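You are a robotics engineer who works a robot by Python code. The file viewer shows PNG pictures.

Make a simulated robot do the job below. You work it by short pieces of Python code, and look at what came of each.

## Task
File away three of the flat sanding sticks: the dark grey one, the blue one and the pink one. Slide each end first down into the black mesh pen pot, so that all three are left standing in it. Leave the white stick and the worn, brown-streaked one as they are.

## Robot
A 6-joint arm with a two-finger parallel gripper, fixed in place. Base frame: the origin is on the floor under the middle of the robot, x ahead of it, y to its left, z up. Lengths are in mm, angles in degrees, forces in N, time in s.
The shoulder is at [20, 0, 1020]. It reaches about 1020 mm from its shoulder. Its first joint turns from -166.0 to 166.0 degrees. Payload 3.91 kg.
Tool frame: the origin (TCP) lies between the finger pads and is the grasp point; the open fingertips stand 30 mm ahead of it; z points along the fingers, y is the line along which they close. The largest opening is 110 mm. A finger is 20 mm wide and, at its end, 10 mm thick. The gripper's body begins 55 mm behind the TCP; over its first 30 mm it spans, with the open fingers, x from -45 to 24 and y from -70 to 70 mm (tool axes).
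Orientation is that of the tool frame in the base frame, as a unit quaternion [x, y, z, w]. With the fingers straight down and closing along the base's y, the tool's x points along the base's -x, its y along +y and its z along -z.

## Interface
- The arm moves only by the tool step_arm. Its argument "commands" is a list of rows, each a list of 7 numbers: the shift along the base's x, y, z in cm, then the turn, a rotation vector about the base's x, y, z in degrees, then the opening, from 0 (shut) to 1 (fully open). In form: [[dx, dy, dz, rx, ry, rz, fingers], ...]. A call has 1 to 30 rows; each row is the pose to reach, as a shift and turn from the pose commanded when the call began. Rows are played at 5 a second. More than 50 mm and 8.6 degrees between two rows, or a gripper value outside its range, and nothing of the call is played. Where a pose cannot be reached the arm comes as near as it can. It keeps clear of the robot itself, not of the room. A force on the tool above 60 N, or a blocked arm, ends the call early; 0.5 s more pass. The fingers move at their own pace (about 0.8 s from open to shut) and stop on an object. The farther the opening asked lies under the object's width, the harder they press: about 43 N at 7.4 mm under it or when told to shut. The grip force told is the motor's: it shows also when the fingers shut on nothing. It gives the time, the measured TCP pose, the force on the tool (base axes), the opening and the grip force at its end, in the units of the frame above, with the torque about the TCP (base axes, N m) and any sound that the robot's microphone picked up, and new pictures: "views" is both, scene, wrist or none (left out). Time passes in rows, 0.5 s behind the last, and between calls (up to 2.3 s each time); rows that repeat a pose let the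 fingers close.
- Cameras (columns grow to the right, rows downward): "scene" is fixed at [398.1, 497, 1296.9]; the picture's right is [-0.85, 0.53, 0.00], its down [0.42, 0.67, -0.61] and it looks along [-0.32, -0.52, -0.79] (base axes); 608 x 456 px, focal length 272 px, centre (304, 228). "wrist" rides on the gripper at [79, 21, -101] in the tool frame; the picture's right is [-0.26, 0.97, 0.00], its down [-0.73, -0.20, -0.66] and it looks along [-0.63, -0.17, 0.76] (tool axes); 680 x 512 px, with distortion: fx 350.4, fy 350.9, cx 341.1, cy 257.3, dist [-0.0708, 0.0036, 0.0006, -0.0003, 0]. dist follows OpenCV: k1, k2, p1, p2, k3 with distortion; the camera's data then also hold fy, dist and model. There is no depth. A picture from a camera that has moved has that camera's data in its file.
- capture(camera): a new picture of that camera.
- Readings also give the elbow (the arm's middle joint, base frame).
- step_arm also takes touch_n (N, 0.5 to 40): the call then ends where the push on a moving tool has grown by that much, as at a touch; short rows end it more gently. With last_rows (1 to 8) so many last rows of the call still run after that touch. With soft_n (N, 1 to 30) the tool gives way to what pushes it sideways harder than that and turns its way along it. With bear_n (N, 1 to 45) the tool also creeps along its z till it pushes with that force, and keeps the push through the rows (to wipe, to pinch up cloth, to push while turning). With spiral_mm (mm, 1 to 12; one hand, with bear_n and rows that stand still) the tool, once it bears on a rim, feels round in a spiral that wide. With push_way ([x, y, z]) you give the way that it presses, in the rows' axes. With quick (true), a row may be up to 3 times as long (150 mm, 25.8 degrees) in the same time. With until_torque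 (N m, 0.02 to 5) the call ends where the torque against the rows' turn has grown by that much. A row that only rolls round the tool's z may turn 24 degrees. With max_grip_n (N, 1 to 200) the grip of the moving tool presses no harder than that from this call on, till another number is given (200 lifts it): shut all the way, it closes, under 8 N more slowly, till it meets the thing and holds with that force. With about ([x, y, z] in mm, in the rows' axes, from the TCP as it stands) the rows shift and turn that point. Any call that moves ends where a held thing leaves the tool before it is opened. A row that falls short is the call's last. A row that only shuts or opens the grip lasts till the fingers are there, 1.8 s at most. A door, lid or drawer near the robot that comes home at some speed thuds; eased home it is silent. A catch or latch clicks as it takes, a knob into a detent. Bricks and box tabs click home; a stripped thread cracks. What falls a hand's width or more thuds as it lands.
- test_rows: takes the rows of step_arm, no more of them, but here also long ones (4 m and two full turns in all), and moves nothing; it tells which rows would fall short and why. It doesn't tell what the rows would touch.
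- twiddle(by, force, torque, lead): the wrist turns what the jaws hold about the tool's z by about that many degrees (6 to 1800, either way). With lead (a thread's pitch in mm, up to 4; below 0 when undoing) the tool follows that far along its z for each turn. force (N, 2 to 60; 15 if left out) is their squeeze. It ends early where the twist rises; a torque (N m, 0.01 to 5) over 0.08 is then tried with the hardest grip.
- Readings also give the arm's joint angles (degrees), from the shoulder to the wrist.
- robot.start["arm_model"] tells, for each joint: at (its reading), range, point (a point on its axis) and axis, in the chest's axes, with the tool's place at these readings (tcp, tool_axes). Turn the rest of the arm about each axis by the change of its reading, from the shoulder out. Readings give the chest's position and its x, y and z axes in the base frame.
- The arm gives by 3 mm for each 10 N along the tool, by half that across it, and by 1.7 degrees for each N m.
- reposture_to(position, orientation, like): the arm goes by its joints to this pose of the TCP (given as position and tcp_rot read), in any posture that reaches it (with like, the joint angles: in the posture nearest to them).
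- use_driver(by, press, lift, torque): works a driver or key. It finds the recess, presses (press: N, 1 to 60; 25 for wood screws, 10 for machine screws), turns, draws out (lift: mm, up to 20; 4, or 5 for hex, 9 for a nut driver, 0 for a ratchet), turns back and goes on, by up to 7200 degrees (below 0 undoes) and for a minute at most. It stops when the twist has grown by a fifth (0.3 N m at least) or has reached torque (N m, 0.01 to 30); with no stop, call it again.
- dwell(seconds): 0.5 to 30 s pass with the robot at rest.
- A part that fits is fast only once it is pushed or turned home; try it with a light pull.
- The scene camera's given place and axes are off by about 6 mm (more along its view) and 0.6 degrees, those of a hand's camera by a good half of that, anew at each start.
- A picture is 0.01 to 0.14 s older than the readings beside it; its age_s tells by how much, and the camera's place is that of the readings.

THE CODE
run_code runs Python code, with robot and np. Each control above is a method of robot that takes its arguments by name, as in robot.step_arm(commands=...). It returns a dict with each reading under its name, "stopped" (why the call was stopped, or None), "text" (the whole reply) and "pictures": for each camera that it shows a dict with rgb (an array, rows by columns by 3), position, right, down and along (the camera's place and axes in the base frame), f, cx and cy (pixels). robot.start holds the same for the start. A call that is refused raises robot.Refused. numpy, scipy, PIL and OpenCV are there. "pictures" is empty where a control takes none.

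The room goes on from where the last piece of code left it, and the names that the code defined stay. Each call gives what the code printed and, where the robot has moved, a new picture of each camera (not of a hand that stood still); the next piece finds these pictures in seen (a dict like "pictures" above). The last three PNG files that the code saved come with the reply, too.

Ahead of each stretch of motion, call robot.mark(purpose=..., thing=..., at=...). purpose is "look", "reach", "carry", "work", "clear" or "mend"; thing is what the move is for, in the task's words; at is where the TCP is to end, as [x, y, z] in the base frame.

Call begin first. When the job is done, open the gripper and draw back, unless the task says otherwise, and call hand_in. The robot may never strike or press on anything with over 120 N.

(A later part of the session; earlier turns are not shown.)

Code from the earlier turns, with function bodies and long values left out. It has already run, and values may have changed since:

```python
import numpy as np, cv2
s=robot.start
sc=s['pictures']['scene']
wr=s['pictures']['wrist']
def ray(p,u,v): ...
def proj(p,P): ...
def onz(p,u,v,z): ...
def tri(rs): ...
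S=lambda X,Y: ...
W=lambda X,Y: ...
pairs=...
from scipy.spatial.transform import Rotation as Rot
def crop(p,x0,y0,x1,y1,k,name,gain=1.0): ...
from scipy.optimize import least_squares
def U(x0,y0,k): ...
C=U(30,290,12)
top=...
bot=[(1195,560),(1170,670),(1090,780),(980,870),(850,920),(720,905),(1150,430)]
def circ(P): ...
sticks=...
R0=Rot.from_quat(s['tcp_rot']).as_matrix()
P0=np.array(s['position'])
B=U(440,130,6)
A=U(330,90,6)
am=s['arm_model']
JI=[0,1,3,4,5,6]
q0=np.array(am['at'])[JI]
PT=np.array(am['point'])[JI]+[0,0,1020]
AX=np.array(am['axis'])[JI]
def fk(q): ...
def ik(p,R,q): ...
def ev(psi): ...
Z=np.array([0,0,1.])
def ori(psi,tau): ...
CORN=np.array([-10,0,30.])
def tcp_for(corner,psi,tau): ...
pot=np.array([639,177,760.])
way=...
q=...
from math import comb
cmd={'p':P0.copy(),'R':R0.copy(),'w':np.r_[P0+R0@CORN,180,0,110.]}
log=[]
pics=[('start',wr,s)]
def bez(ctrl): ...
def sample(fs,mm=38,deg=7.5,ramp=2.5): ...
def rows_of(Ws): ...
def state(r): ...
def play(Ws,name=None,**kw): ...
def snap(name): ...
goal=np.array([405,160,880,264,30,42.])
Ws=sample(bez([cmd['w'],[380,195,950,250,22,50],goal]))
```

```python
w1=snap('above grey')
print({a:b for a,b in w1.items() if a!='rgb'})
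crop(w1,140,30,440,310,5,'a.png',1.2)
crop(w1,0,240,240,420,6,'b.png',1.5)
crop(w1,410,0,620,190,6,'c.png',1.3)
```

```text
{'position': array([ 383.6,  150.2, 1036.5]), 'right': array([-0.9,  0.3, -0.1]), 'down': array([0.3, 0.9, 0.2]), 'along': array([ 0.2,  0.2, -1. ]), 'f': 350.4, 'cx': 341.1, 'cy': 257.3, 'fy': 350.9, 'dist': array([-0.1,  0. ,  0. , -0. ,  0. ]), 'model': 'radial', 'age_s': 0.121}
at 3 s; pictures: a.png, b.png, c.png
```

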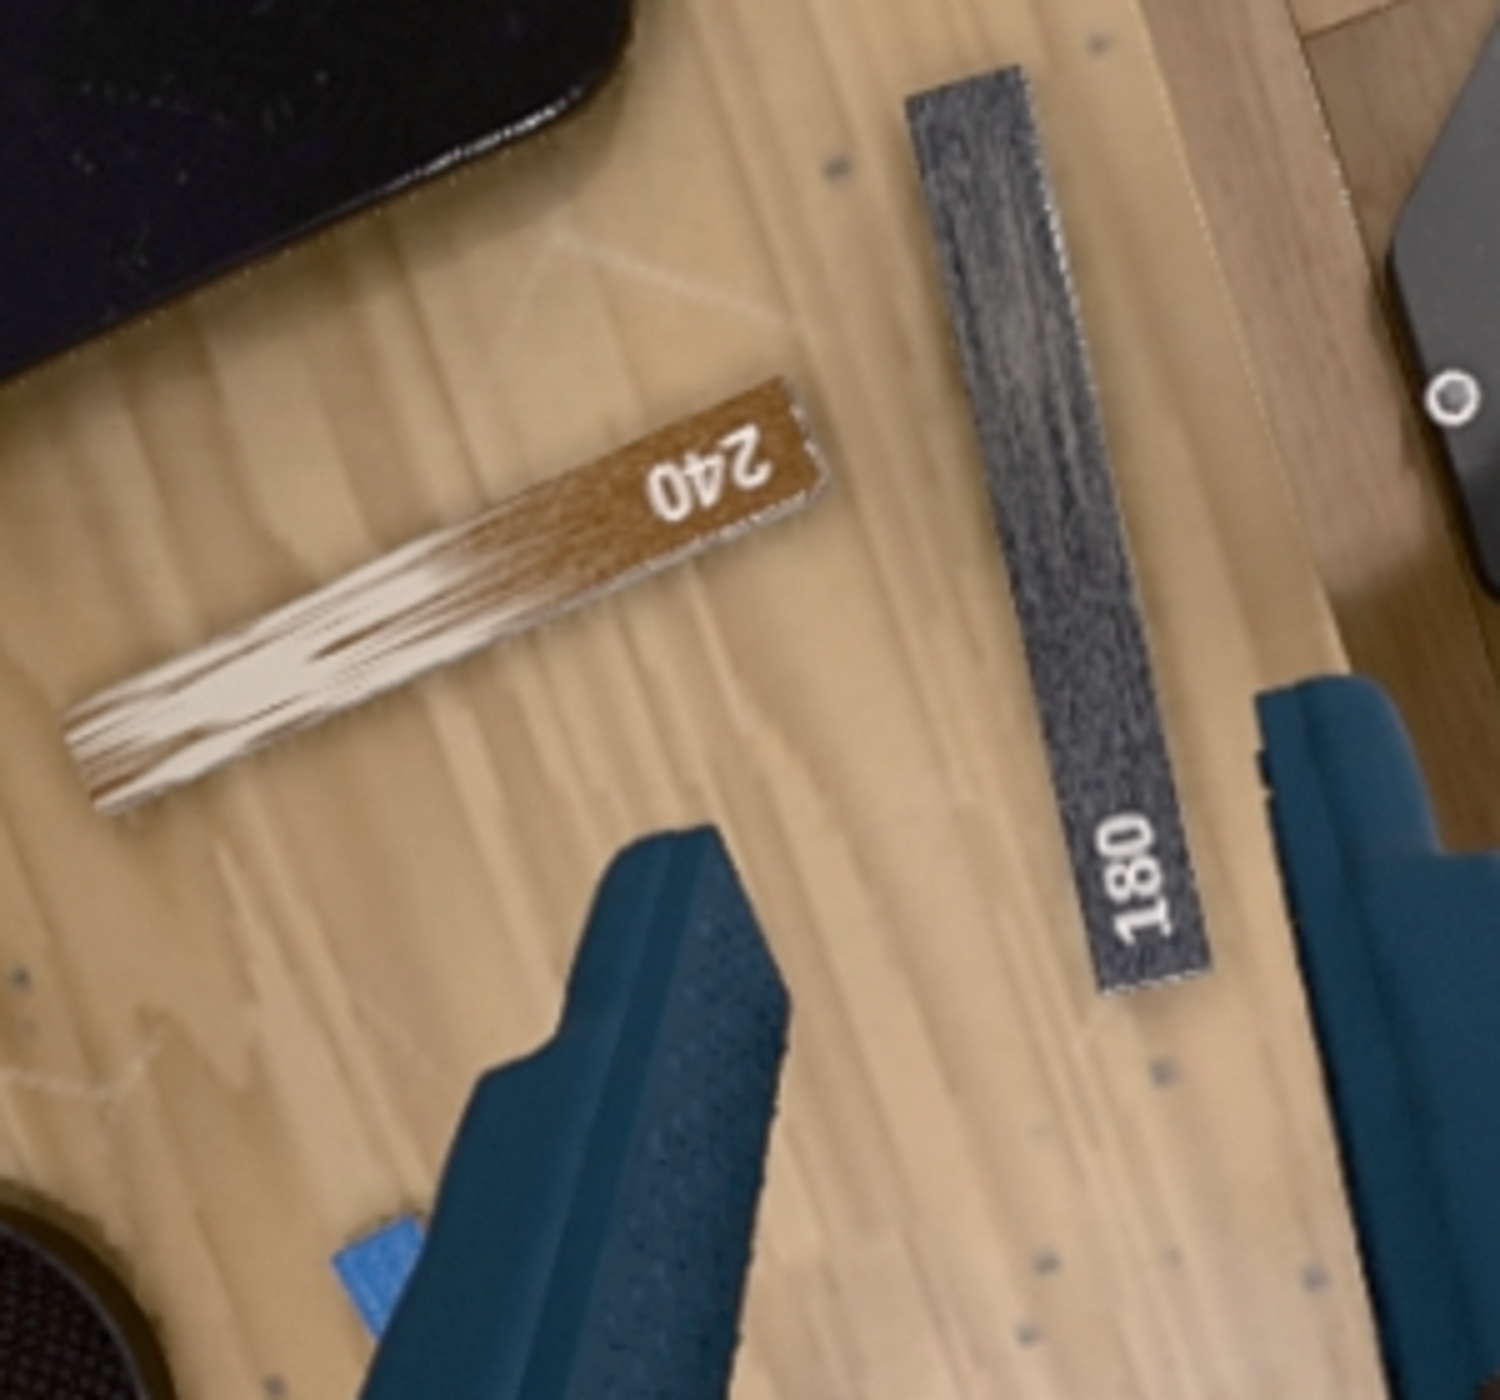

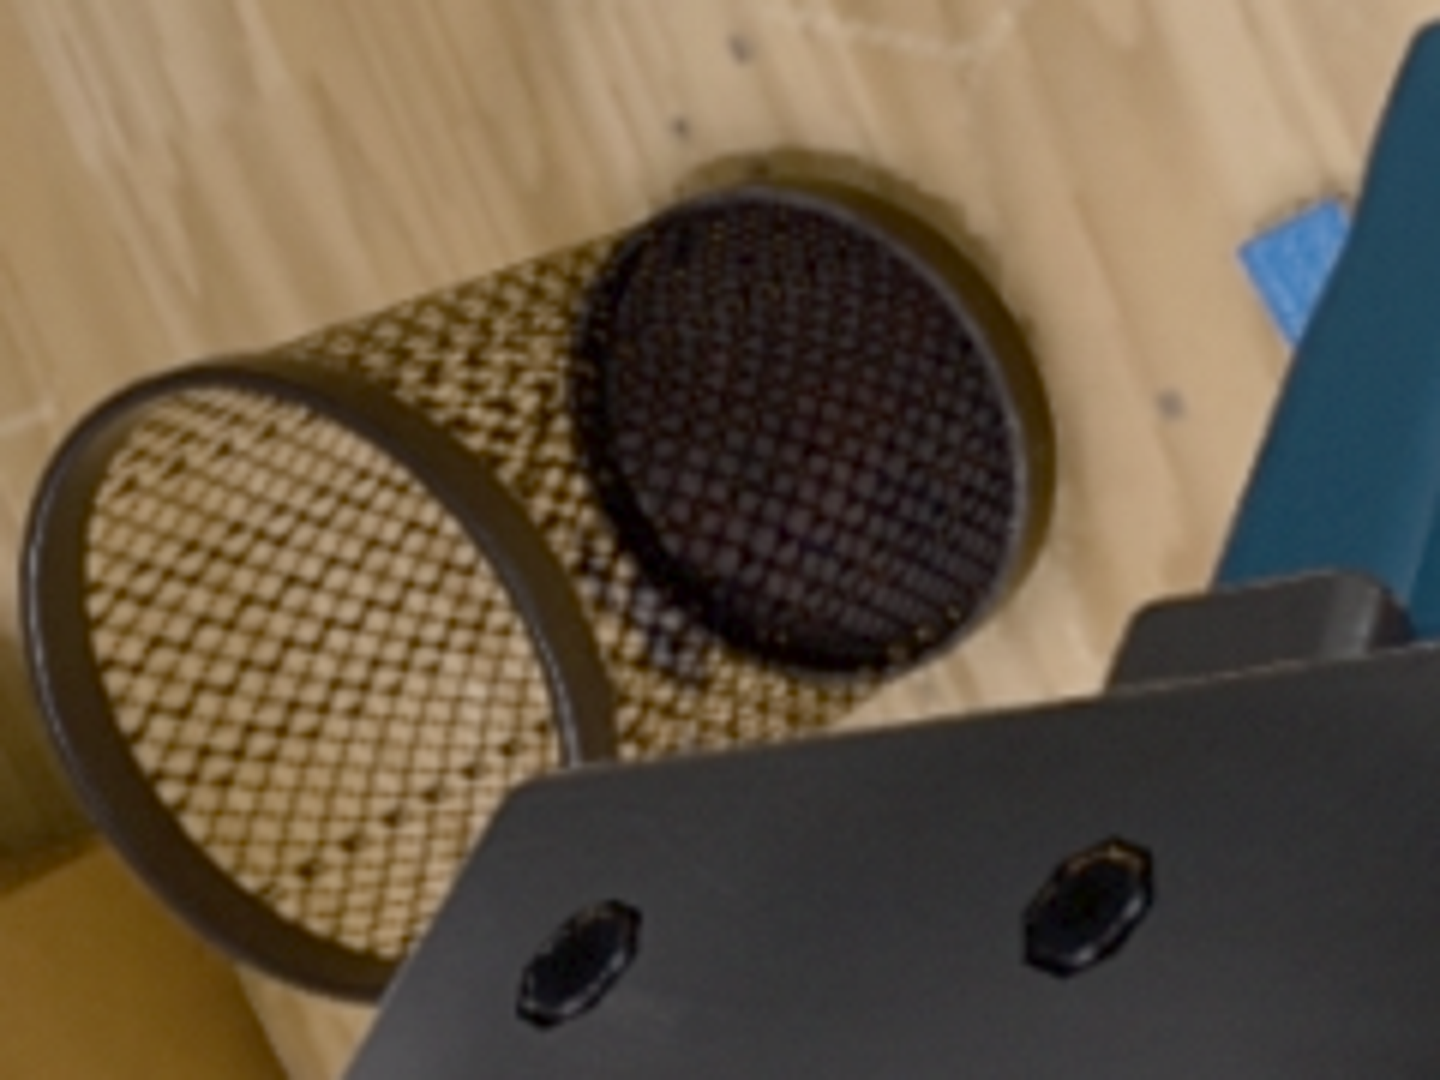

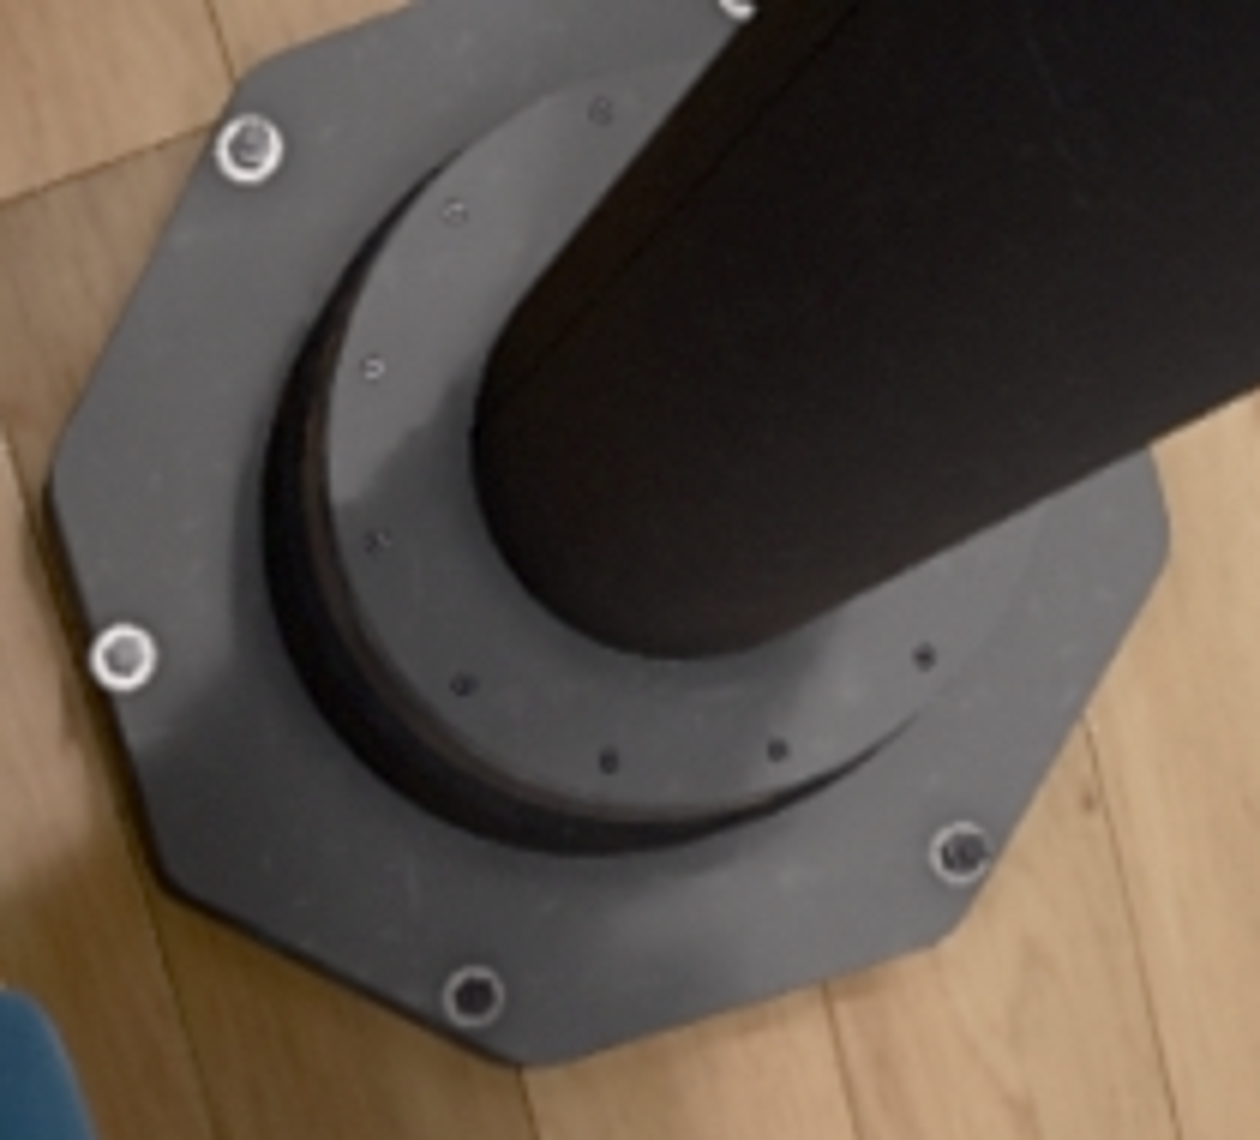

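```python
A1=U(140,30,5);C1=U(410,0,6)
views={'sc':(sc,None),'w0':(wr,state(s)),'w1':(w1,state(log[-1]))}
obs={}  # name -> (kind,{view:(u,v)})
def add(n,kind,**k): obs.setdefault(n,(kind,{}))[1].update(k)
for k,(a,b) in pairs.items():
    if k!='corner': add(k,'top',sc=S(*a),w0=W(*b))
add('g1','top',sc=S(811,263),w1=A1(905,99));add('g2','top',sc=S(837,256),w1=A1(1020,65));add('g3','top',w1=A1(1211,968));add('g4','top',w1=A1(1098,992))
add('b1','top',w1=A1(331,1259));add('b2','top',w1=A1(412,1216))
add('n3','top',sc=S(790,346),w1=A1(828,486));add('n4','top',sc=S(779,324),w1=A1(781,375))
add('s1','desk',sc=S(793,283),w1=A1(836,167));add('s2','desk',sc=S(841,238),w1=A1(1099,43),w0=W(346,369))
add('s3','desk',sc=S(891,469),w1=A1(1163,1073),w0=W(677,355));add('s4','desk',sc=S(859,534),w1=A1(1046,1262),w0=W(748,387))
add('s5','desk',sc=S(855,557),w1=A1(1028,1334),w0=W(772,392));add('s6','desk',sc=S(944,517),w1=A1(1314,1277),w0=W(743,319))
add('s7','desk',sc=S(494,531),w1=A1(20,976));add('s8','desk',sc=S(566,653),w1=A1(275,1386))
for i,(a,b) in enumerate([((973,492),(718,290)),((979,516),(750,289)),((912,589),(820,354)),((961,617),(862,319)),((880,675),(899,386)),((893,714),(941,381))]): add('t%d'%i,'desk',sc=S(*a),w0=W(*b))
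for i,(a,b) in enumerate([((1120,363),(249,150)),((1114,519),(123,657)),((1272,605),(473,996)),((1420,513),(960,853))]): add('bolt%d'%i,'free',sc=S(*a),w1=C1(*b))
tips=[('w0',[10,55,30],B(219,119)),('w0',[-10,55,30],B(224,375)),('w0',[10,-55,30],W(577,188)),('w0',[-10,-55,30],W(633,285)),
('w1',[10,-21.9,30],A1(712,822)),('w1',[-10,-21.9,30],A1(791,1000)),('w1',[10,21.9,30],A1(1256,694))]
def adj(p,st,x):
    q=dict(p)
    if st is None: Q=Rot.from_rotvec(np.radians(x[9:12])).as_matrix();d=x[6:9]
    else: Q=Rot.from_rotvec(st[1]@np.radians(x[3:6])).as_matrix();d=st[1]@x[0:3]
    q['position']=p['position']+d
    for k in('right','down','along'): q[k]=Q@p[k]
    return q
zdesk_obs=[]
def bundle(show=True):
    names=list(obs);X0=[tri([ray(views[v][0],*uv) for v,uv in obs[n][1].items()])[0] for n in names]
    def res(x):
        cams={v:adj(*views[v],x) for v in views};out=[x[0:3]/3,x[3:6]/.35,x[6:9]/6,x[9:12]/.6,[(x[13]-4)/1.5,x[14]/1.0]]
        out.append([(x[12]-z)/.5 for z in zdesk_obs])
        Pn=x[15:].reshape(-1,3)
        for v in views:
            idx=[i for i,n in enumerate(names) if v in obs[n][1]]
            if idx: out.append(((proj(cams[v],Pn[idx])-np.array([obs[names[i]][1][v] for i in idx]))/.5).ravel())
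        for n,P in zip(names,Pn):
            if obs[n][0]=='desk': out.append([(P[2]-x[12])/.3])
            if obs[n][0]=='top': out.append([(P[2]-x[12]-x[13])/.7])
        for v,t,uv in tips:
            p,R=views[v][1];t=np.array(t,float);t[1]+=np.sign(t[1])*x[14];out.append((proj(cams[v],p+R@t)[0]-uv)/1.5)
        return np.concatenate(out)
    r=least_squares(res,np.r_[np.zeros(12),755,4,0,np.ravel(X0)],loss='soft_l1')
    x=r.x;sd=np.sqrt(np.diag(np.linalg.inv(r.jac.T@r.jac)))
    with np.printoptions(precision=2):
        print('wrist',x[:6],'scene',x[6:12],'desk,t,pad',x[12:15],'sd',sd[:15],'rms',np.sqrt(np.mean(r.fun**2)),'max',np.abs(r.fun).max(),'tips',r.fun[-2*len(tips):])
    return x,dict(zip(names,x[15:].reshape(-1,3)))
X,PP=bundle()
for n in PP:
    if n[0] in 'gbp': print(n,PP[n])
```

```text
wrist [-1.25 -0.79  1.66  0.24  0.36 -0.07] scene [ 4.92  7.96 11.99  0.57  0.24 -0.39] desk,t,pad [749.01   4.09   1.45] sd [1.43 0.69 1.97 0.2  0.18 0.17 2.81 3.83 4.43 0.41 0.19 0.27 2.27 0.59
 0.84] rms 1.2830836251764473 max 10.46149301140008 tips [-1.08 -1.18 -0.83 -0.3  -1.65 -1.36 -0.5   0.08  1.28  0.78  1.23  1.94
  2.8   0.57]
p1 [373.  342.3 753.1]
p2 [374.2 360.3 753.1]
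p3 [513.9 361.7 753.4]
p4 [515.2 343.4 753.2]
b1 [560.9 176.9 753.3]
b2 [543.4 174.4 752.8]
b3 [520.9 313.  752.9]
b4 [538.1 315.  753.2]
g3 [397.6 176.3 752.9]
g4 [415.6 174.  753.2]
g1 [400.5  35.1 753.2]
g2 [382.7  37.  753.1]
bolt0 [  99.3 -197.7   28.1]
bolt1 [212.3 -12.5  17.9]
bolt2 [107.1 181.5  22.4]
bolt3 [-109.5  187.2   30.2]
at 3 s; pictures: none, as the robot has not moved
```

```python
p,R=views['w1'][1];print('cam in tool',R.T@(w1['position']-p),[np.round(R.T@w1[k],4).tolist() for k in('right','down','along')])
gn=(PP['g3']+PP['g4'])/2;gf=(PP['g1']+PP['g2'])/2
psi=np.degrees(np.arctan2(*(gf-gn)[[1,0]]))%360
g=gn+14*ev(psi);print(g,psi)
r=play(sample(bez([cmd['w'],[g[0],g[1],769,psi,30,36]]),mm=30))
w2=snap('near grey');views['w2']=(w2,state(r))
crop(w2,230,100,480,300,6,'a.png',1.3)
```

```text
cam in tool [ 77.5  20.7 -98.8] [[-0.2572, 0.9663, 0.0021], [-0.7309, -0.1932, -0.6546], [-0.6322, -0.1699, 0.756]]
[405.1 161.2 753. ] 263.84102732793724
stopped None | rows 6 t 5.0 corner [406.7 161.5 768. ] err [ 1.6  0.2 -1. ] [0.2 0.1 0.1] F [0.2, -1.2, 1.2] open 36.6 0.0 q [-34.0, 47.1, 0.0, 99.8, -27.1, 56.7, -30.2]
["joints allow a turn about the tool's z of: [200.0, -140.0]"]
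at 5 s; pictures: scene, wrist, a.png
```

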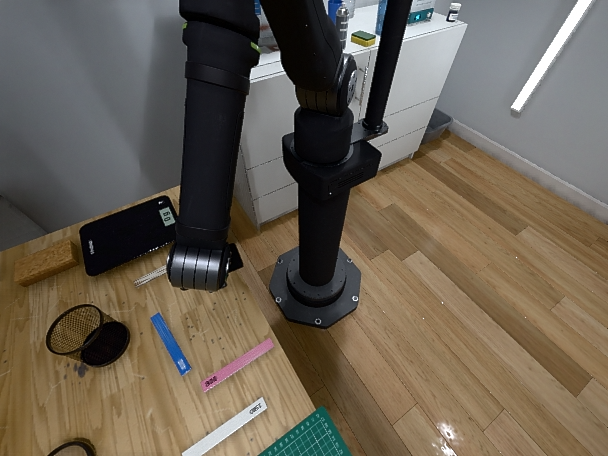

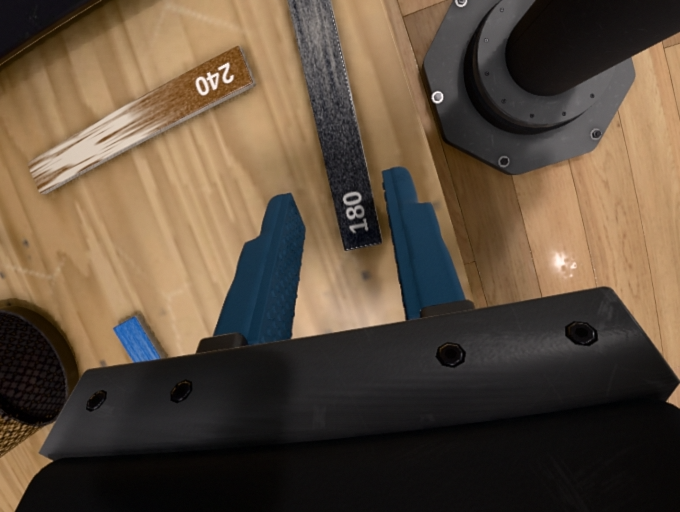

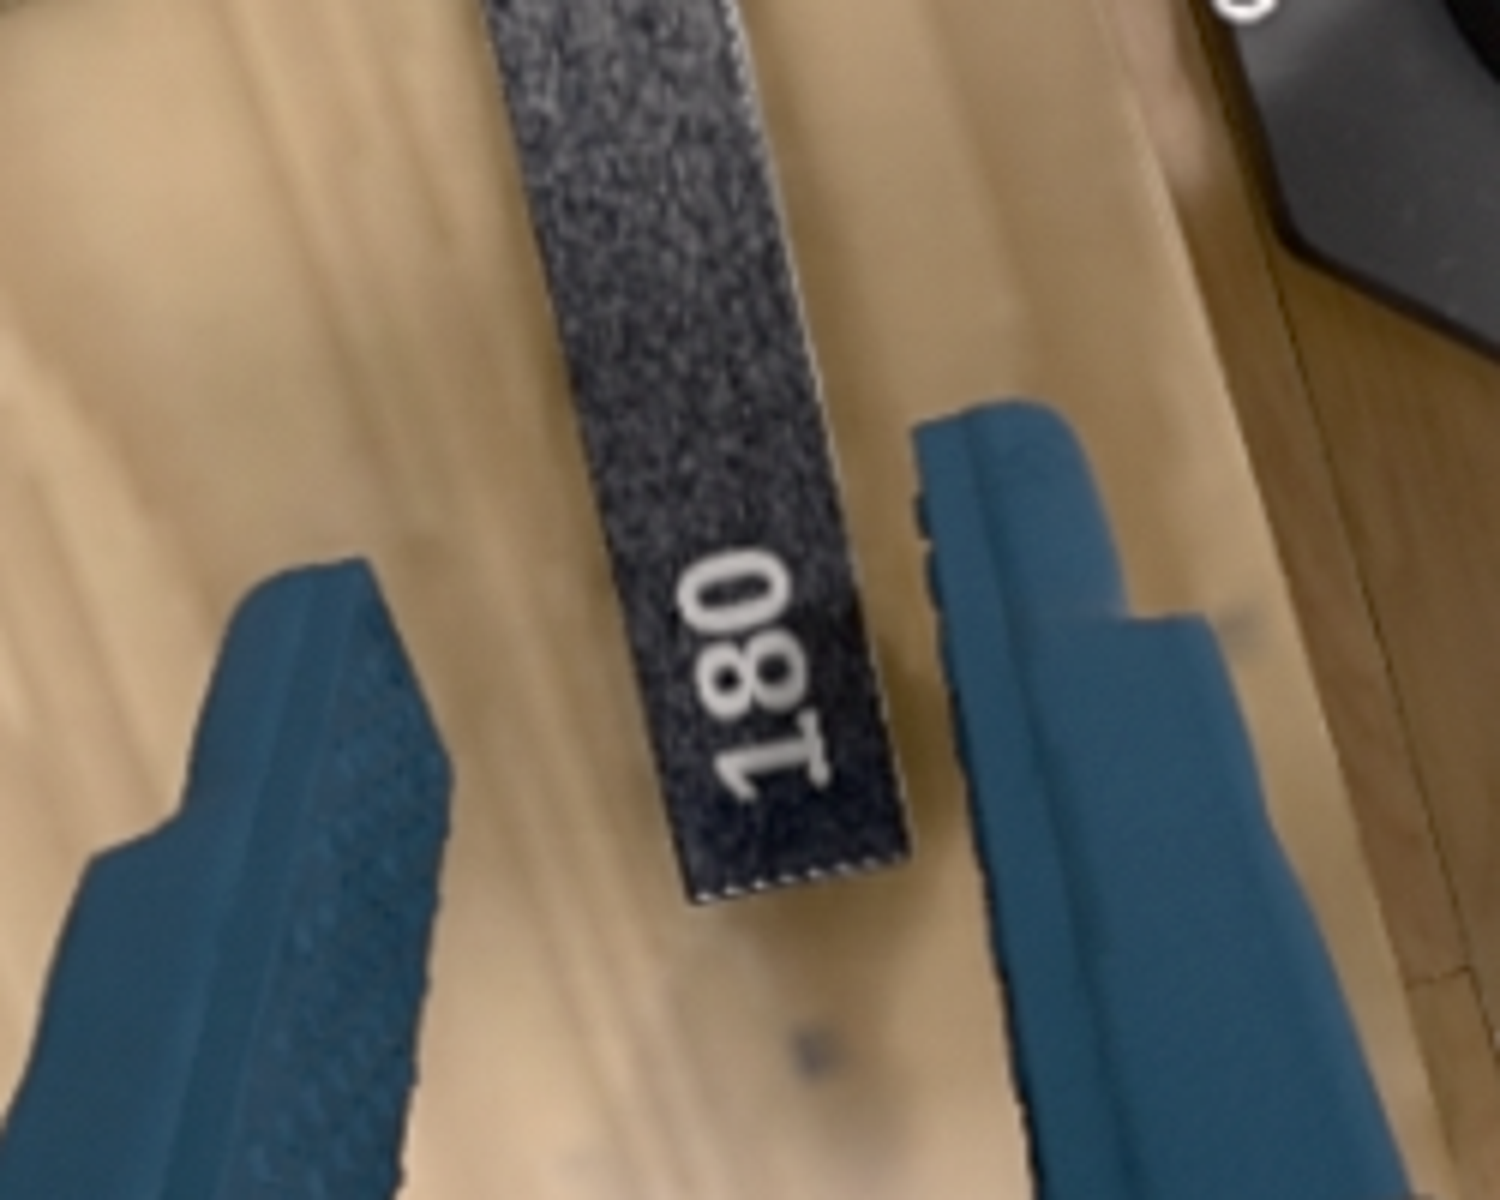

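```python
crop(w2,0,20,280,400,4,'b.png',1.2)
for v in ('w0','w1','w2'):
    p,R=views[v][1];c=views[v][0];print('cam in tool',R.T@(c['position']-p),[np.round(R.T@c[k],4).tolist() for k in('right','down','along')])
print('vs cmd',cmd['R'].T@(w2['position']-cmd['p']),[np.round(cmd['R'].T@w2[k],4).tolist() for k in('right','down','along')])
Rg=ori(264,30);print('vs cmd',Rg.T@(w1['position']-tcp_for(goal[:3],264,30)),[np.round(Rg.T@w1[k],4).tolist() for k in('right','down','along')])
c=adj(*views['w2'],X)
for n in('g3','g4','n3','n4','b1','b2','s3','s8'):
    uv=proj(c,PP[n])[0];print(n,uv,(uv-[0,20]+.5)*4-.5)
A2=U(230,100,6);print(A2(912,858),A2(690,903),A2(816,1053))
```

```text
cam in tool [  76.9   21.9 -100.1] [[-0.2574, 0.9663, -0.0019], [-0.7296, -0.1956, -0.6553], [-0.6336, -0.1673, 0.7555]]
cam in tool [ 77.5  20.7 -98.8] [[-0.2572, 0.9663, 0.0021], [-0.7309, -0.1932, -0.6546], [-0.6322, -0.1699, 0.756]]
cam in tool [  79.2   20.7 -100.2] [[-0.2577, 0.9663, 0.0007], [-0.7311, -0.1945, -0.6539], [-0.6317, -0.1691, 0.7566]]
vs cmd [ 78.8  18.8 -99.3] [[-0.2554, 0.9669, -0.0016], [-0.7294, -0.1938, -0.656], [-0.6345, -0.1664, 0.7548]]
vs cmd [ 78.6  20.3 -99.5] [[-0.2565, 0.9665, -0.0033], [-0.7307, -0.1963, -0.6539], [-0.6326, -0.1653, 0.7567]]
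g3 [380.5 243.2] [1523.4  894.4]
g4 [344.4 249.7] [1379.1  920.4]
n3 [254.7  84.9] [1020.5  261.3]
n4 [239.3  48.7] [958.5 116.2]
b1 [116.  327.1] [ 465.5 1230. ]
b2 [137.9 315.7] [ 553.1 1184.2]
s3 [365.4 275.2] [1463.3 1022.2]
s8 [105.4 361.7] [ 422.9 1368.2]
(381.58333333333337, 242.58333333333334) (344.5833333333333, 250.08333333333334) (365.58333333333337, 275.08333333333337)
at 5 s; pictures: b.png
```

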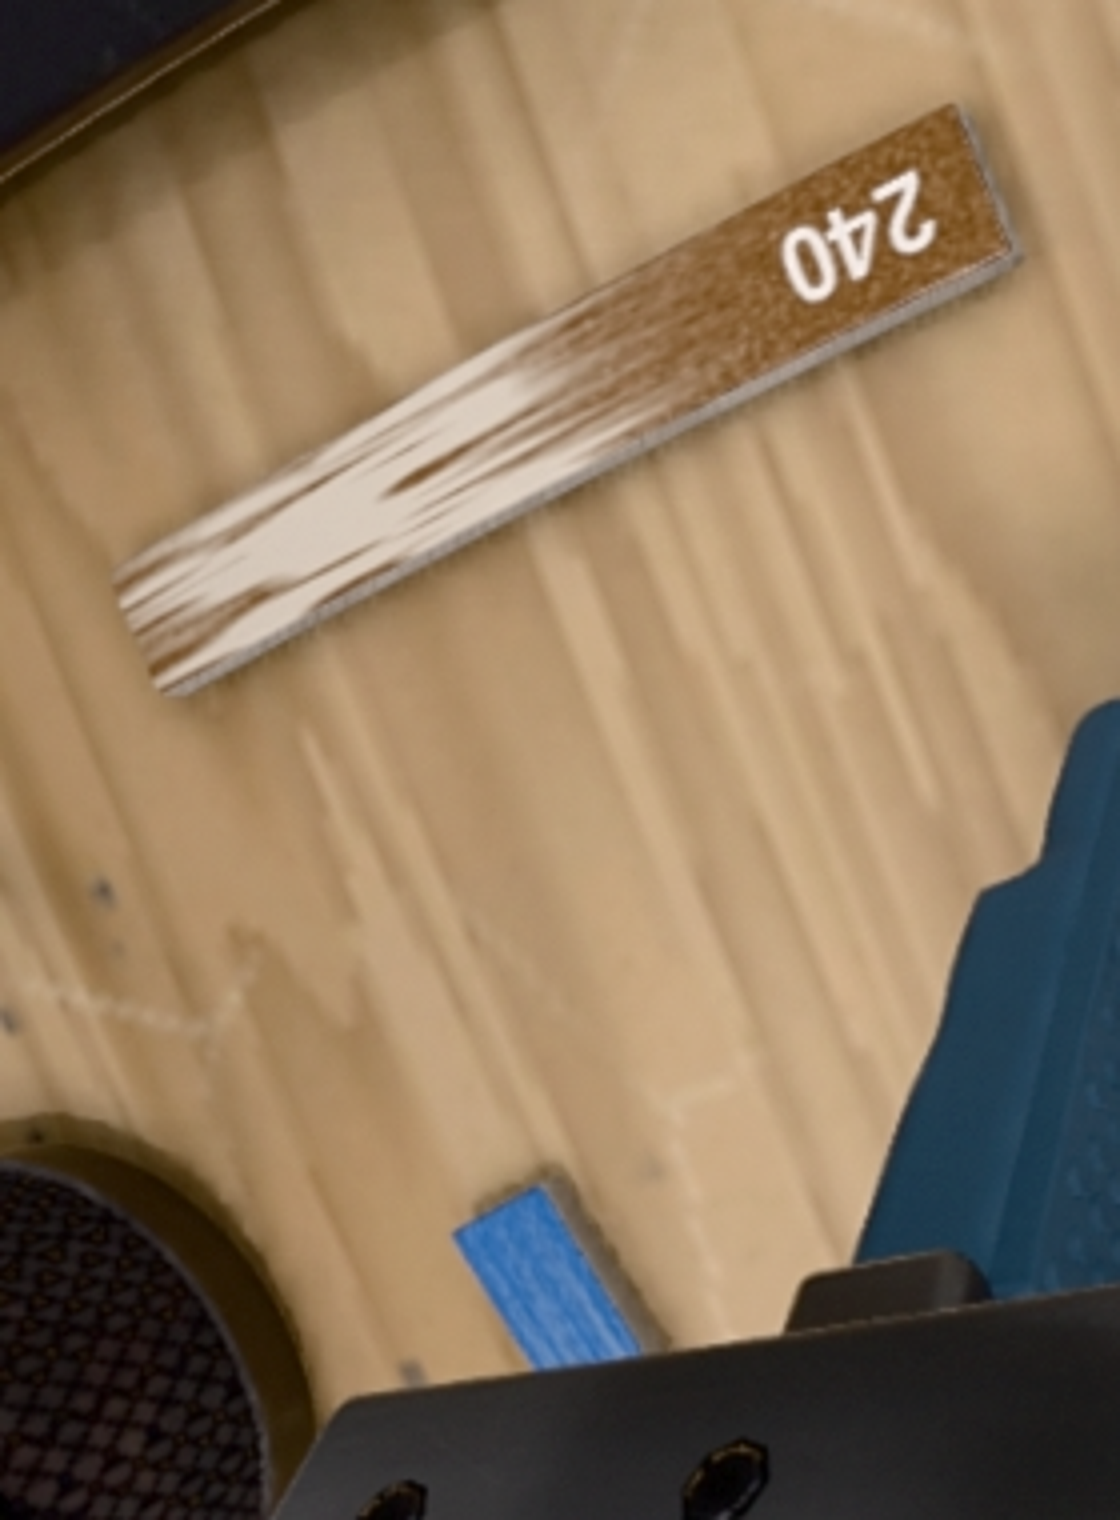

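```python
B2=U(0,20,4)
add('g3','top',w2=A2(908,857));add('g4','top',w2=A2(690,901));add('s3','desk',w2=A2(816,1053))
add('n3','top',w2=B2(1012,246),w1=A1(824,482));add('n4','top',w2=B2(953,102));add('b1','top',w2=B2(453,1235));add('b2','top',w2=B2(541,1183))
add('s7','desk',w2=B2(103,889));add('s8','desk',w2=B2(411,1373));add('n2','top',w2=B2(160,690),w1=A1(98,808))
tips+= [('w2',[10,-18.3,30],A2(364,555)),('w2',[-10,-18.3,30],A2(455,772)),('w2',[10,18.3,30],A2(911,427))]
CT=np.array([79,21,-101.]);CA=np.array([[-0.2574,0.9663,0.0],[-0.7305,-0.1946,-0.6546],[-0.6325,-0.1685,0.756]]).T
def cstate(c):
    R=Rot.from_matrix(np.c_[c['right'],c['down'],c['along']]@CA.T).as_matrix();return c['position']-R@CT,R
for v in('w0','w1','w2'):
    print(v,cstate(views[v][0])[0]-views[v][1][0]);views[v]=(views[v][0],cstate(views[v][0]))
for i in range(4): obs.pop('bolt%d'%i)
X,PP=bundle()
for n in PP:
    if n[0] in 'gbp': print(n,PP[n])
c=adj(*views['w2'],X)
for n,uv in(('n2',B2(178,699)),('n3',B2(1022,262)),('b2',B2(562,1181))):
    print('thick',n,PP[n][2]-tri([ray(c,*uv),(PP[n],Z)])[0][2])
p,R=views['w2'][1];print('corner by cam',p+R@CORN,'cmd',cmd['w'])
B1=U(0,240,6)
top1=[(230,378),(150,395),(70,465),(32,570),(45,700),(110,830),(220,940),(340,990),(572,750),(545,650),(480,535),(400,452),(310,398)]
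bot1=[(1055,470),(1030,340),(960,250),(880,200),(1035,570)]
c1=adj(*views['w1'],X);cs=adj(*views['sc'],X)
print('bot',circ(np.array([onz(c1,*B1(*q),X[12]) for q in bot1])),circ(np.array([onz(cs,*C(*q),X[12]) for q in bot])))
for z in(830,835,840,845): print(z,circ(np.array([onz(c1,*B1(*q),z) for q in top1])),circ(np.array([onz(cs,*C(*q),z) for q in top])))
```

```text
w0 [ 2.2  1.1 -0.9]
w1 [ 0.5  0.1 -2.6]
w2 [ 0.3 -0.7 -0.6]
wrist [-4.24  0.    3.75  0.37  0.47  0.09] scene [ 0.66  6.78  7.33  0.5  -0.17 -0.39] desk,t,pad [749.4    4.35   0.84] sd [0.8  0.38 1.2  0.13 0.08 0.12 3.49 3.39 3.61 0.39 0.32 0.21 1.4  0.55
 0.38] rms 1.3159279404379154 max 11.93393774310158 tips [-0.06 -1.09  0.23  0.12 -0.44 -1.25  0.78  0.41  0.18 -0.68  0.33  0.7
 -0.1  -0.79  0.09 -0.72  0.29  0.5   0.15 -0.96]
p1 [373.  342.1 753.7]
p2 [374.1 359.9 753.8]
p3 [512.6 361.  754. ]
p4 [513.9 342.8 753.8]
b1 [559.2 177.4 754.2]
b2 [541.9 174.5 753.3]
b3 [519.6 312.6 753.5]
b4 [536.7 314.6 753.8]
g3 [397.2 176.8 753.4]
g4 [414.9 174.8 753.7]
g1 [400.4  37.6 753.8]
g2 [382.8  39.5 753.7]
thick n2 2.42080166022663
thick n3 4.3080297603714826
thick b2 3.56884312348609
corner by cam [406.9 160.8 767.4] cmd [405.1 161.2 769.  263.8  30.   36. ]
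bot (array([641.2, 184. ]), np.float64(39.7), np.float64(0.37)) (array([644.1, 180.5]), np.float64(41.0), np.float64(0.24))
830 (array([663.7, 187.1]), np.float64(43.0), np.float64(0.47)) (array([650.9, 170.4]), np.float64(40.8), np.float64(0.43))
835 (array([656.7, 186.3]), np.float64(41.9), np.float64(0.46)) (array([648.2, 173.9]), np.float64(40.4), np.float64(0.43))
840 (array([649.8, 185.4]), np.float64(40.9), np.float64(0.45)) (array([645.6, 177.4]), np.float64(40.0), np.float64(0.42))
845 (array([642.8, 184.5]), np.float64(39.8), np.float64(0.44)) (array([642.9, 181. ]), np.float64(39.5), np.float64(0.42))
at 5 s; pictures: none, as the robot has not moved
```

```python
pot=np.array([642.5,183.]);RIM=845
w=cmd['w'].copy()
zs=[765,761,757.5,755,753.5,752.3,751.3,750.5,749.7,748.9,748.1,747.3,746.5,745.7,745]
Ws=np.array([[w[0]-1.5*min(1,(i+1)/3),w[1]+.7*min(1,(i+1)/3),z,w[3],30,30] for i,z in enumerate(zs)])
r=play(Ws,touch_n=2.5,max_grip_n=15)
print(r['text'])
w3=snap('touch');p,R=cstate(w3);print('corner by cam',p+R@CORN)
crop(w3,230,100,480,300,6,'a.png',1.3)
```

```text
stopped stopped in row 10: the force on the tool changed by as much as was asked; the commanded pose now lies on the row's line, as far along as the tool got | rows 15 t 7.5 corner [405.2 161.4 749.4] err [0. 0. 0.] [0. 0. 0.] F [0.3, -1.1, 0.5] open 30.6 0.0 q [-34.3, 49.2, 0.0, 99.6, -27.5, 55.0, -28.9]
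["joints allow a turn about the tool's z of: [200.0, -140.0]", "stopped in row 10: the force on the tool changed by as much as was asked; the commanded pose now lies on the row's line, as far along as the tool got"]
time_s: 7.5
position: [405.9, 167.6, 780.4]
tcp_rot: [-0.647, 0.718, -0.172, -0.192]
ft_force: [0.3, -1.1, 0.5]
wrist_torque: [0.0, 0.02, -0.04]
opening: 30.6
gripper_force: 0.0
joint angles: [-34.3, 49.2, 0.0, 99.6, -27.5, 55.0, -28.9]
elbow: [266.5, 167.8, 1318.3]
joints allow a turn about the tool's z of: [200.0, -140.0]
chest position: [0.1, -1.0, 1020.1]
chest axes: [[1.0, 0.0, 0.0], [0.0, 1.0, 0.0], [0.0, 0.0, 1.0]]
stopped in row 10: the force on the tool changed by as much as was asked; the commanded pose now lies on the row's line, as far along as the tool got
corner by cam [406.3 162.5 750.5]
at 7 s; pictures: scene, wrist, a.png
```

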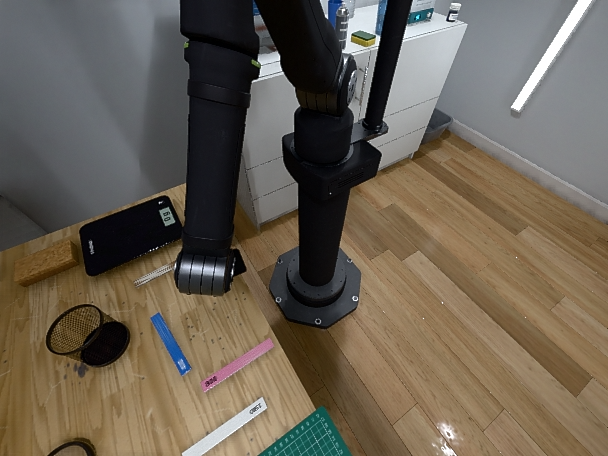

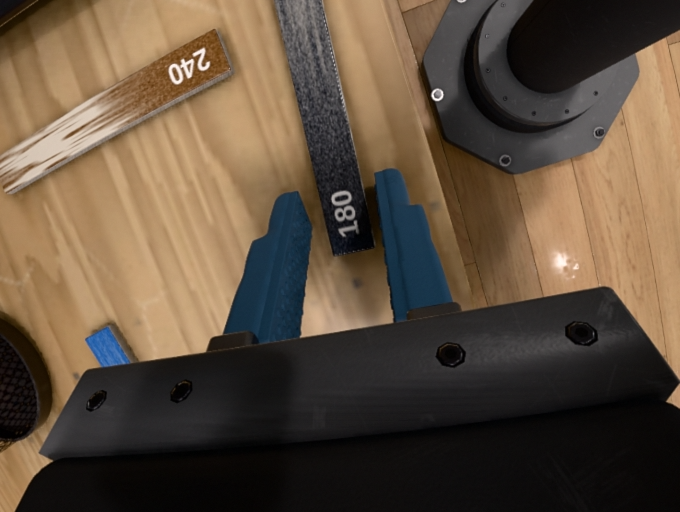

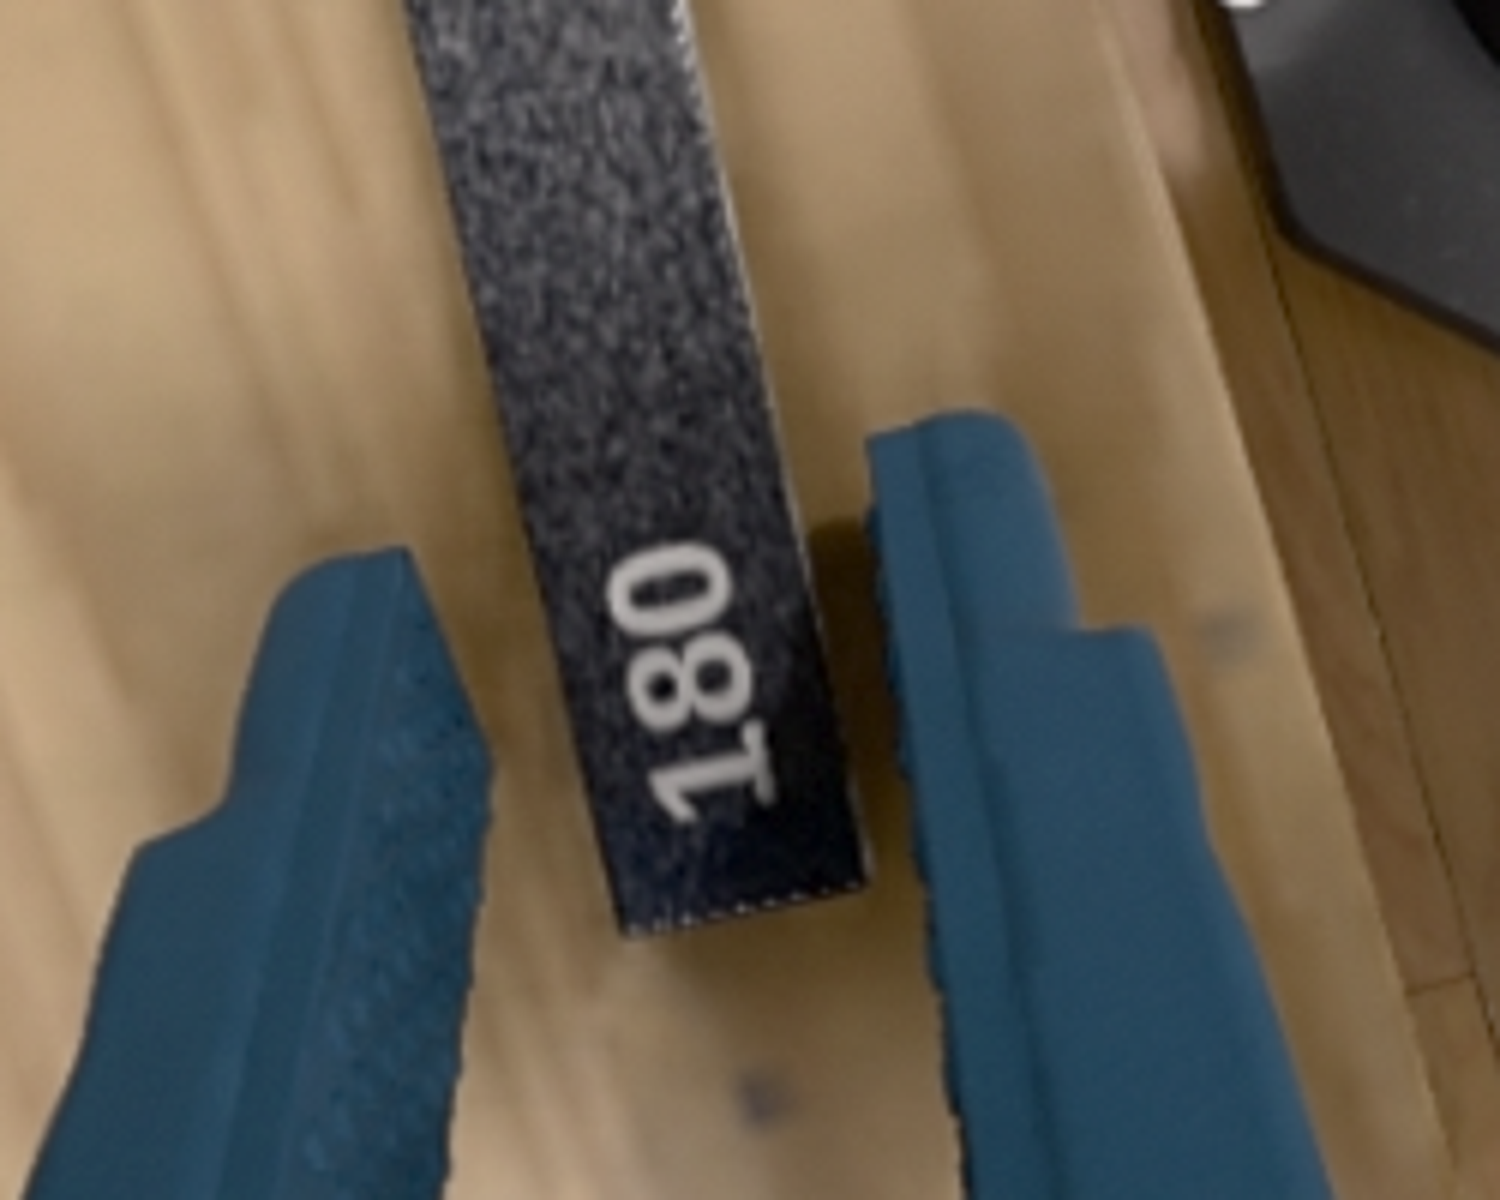

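```python
# the commanded pose lies on the rows' line
w=Ws[9].copy();w[2]=750.0;cmd.update(w=w,p=tcp_for(w[:3],w[3],w[4]),R=ori(w[3],w[4]))
def grip(mm,**kw):
    w=cmd['w'].copy();w[5]=mm;return play(np.array([w]),**kw)
r=grip(0,max_grip_n=15)
w4=snap('gripped');p,R=cstate(w4);print('corner by cam',p+R@CORN)
crop(w4,230,100,480,300,6,'a.png',1.3)
```

```text
stopped None | rows 1 t 9.1 corner [405.2 161.4 749.4] err [ 1.6 -0.6 -0.6] [0.1 0.1 0.2] F [0.4, 0.4, 0.7] open 18.6 12.7 q [-34.3, 49.2, 0.0, 99.6, -27.5, 55.0, -28.9]
['mean force: [0.18, 0.0, 0.23]', "joints allow a turn about the tool's z of: [200.0, -140.0]"]
corner by cam [406.3 162.5 750.5]
at 9 s; pictures: scene, wrist, a.png
```

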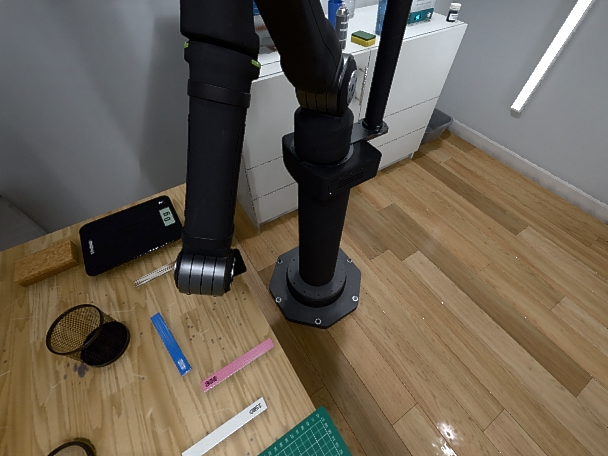

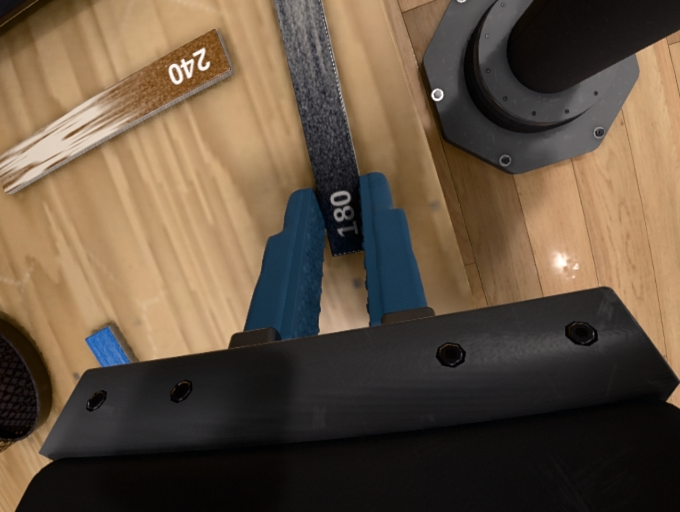

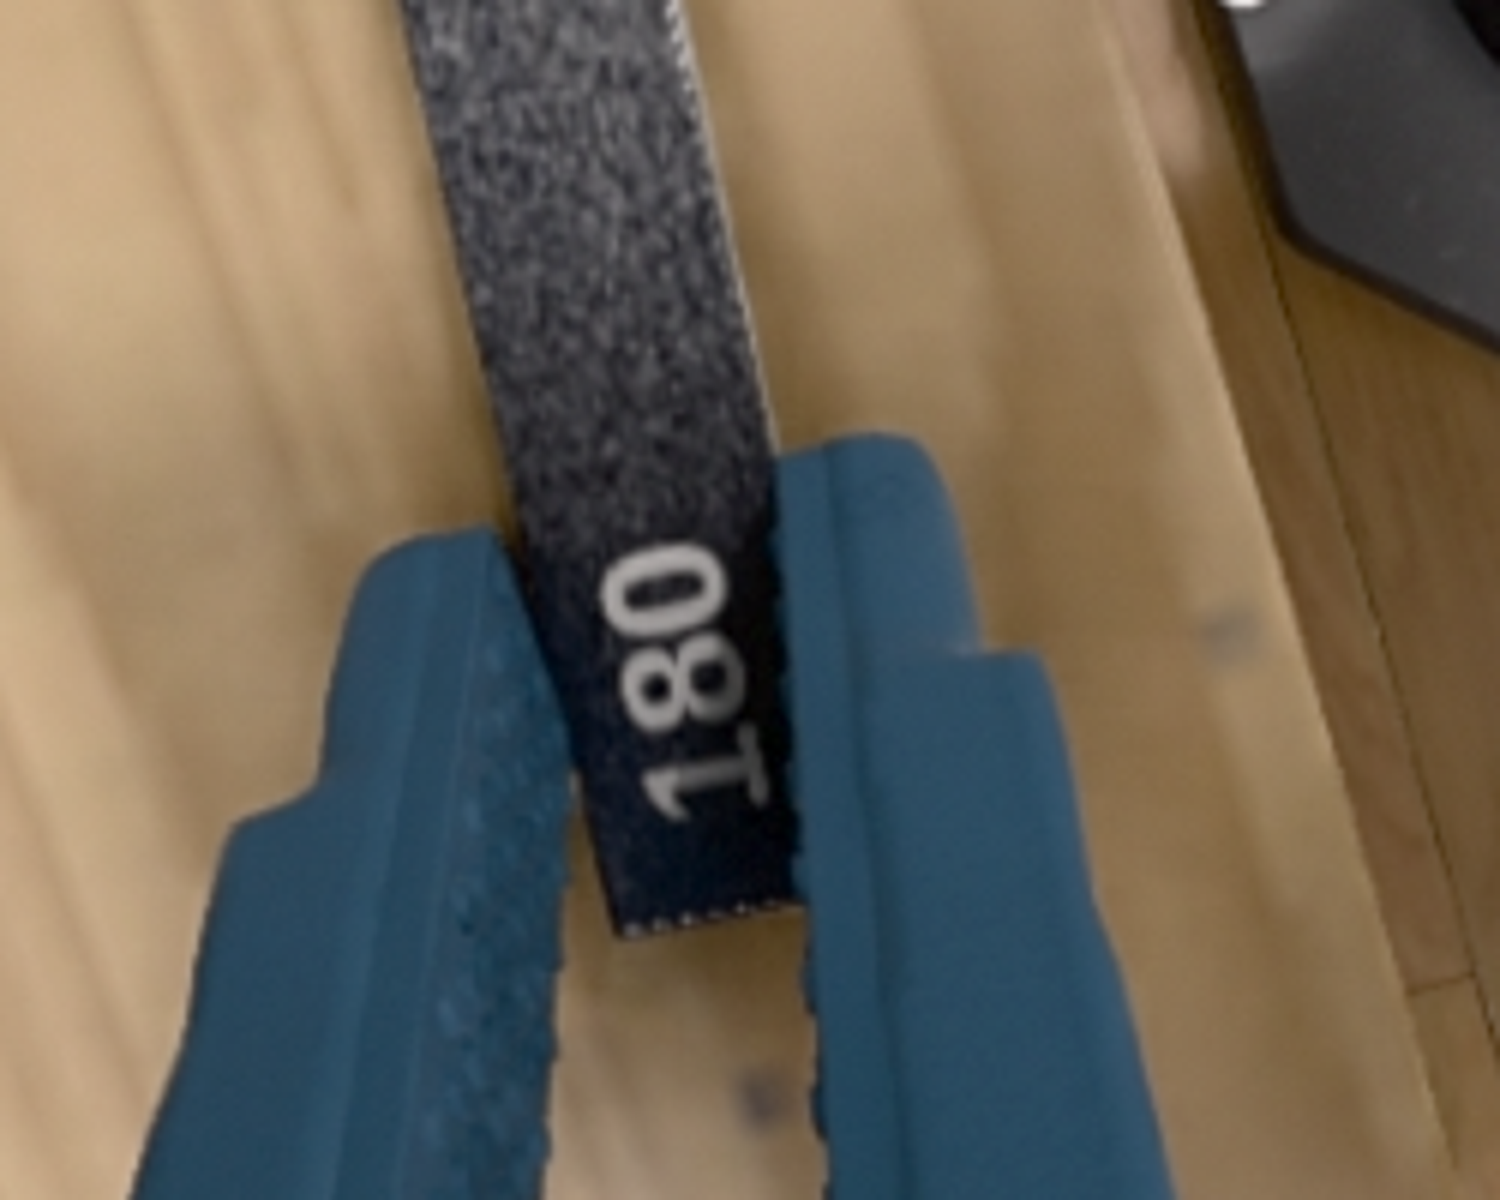

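```python
DESK=749.8
def place_corner(psi_p,z): return np.r_[pot-38*ev(psi_p)[:2],z]
robot.mark(purpose='carry',thing='dark grey sanding stick',at=tcp_for(place_corner(295,877),295,-50).round(0).tolist())
w=cmd['w'].copy();Ws=np.array([w+[0,0,dz,0,0,0] for dz in(4,14,28,40)])
r=play(Ws)
w5=snap('lifted');crop(w5,230,0,480,300,4,'a.png',1.3);crop(w4,230,0,480,300,4,'b.png',1.3)
```

```text
stopped None | rows 4 t 10.4 corner [403.2 160.4 789.9] err [-0.4 -1.6 -0.1] [0.1 0.1 0.2] F [-0.6, -0.3, 0.5] open 18.6 12.1 q [-34.2, 44.2, 0.0, 100.4, -26.3, 58.7, -31.3]
["joints allow a turn about the tool's z of: [200.0, -140.0]"]
at 10 s; pictures: scene, wrist, a.png, b.png
```

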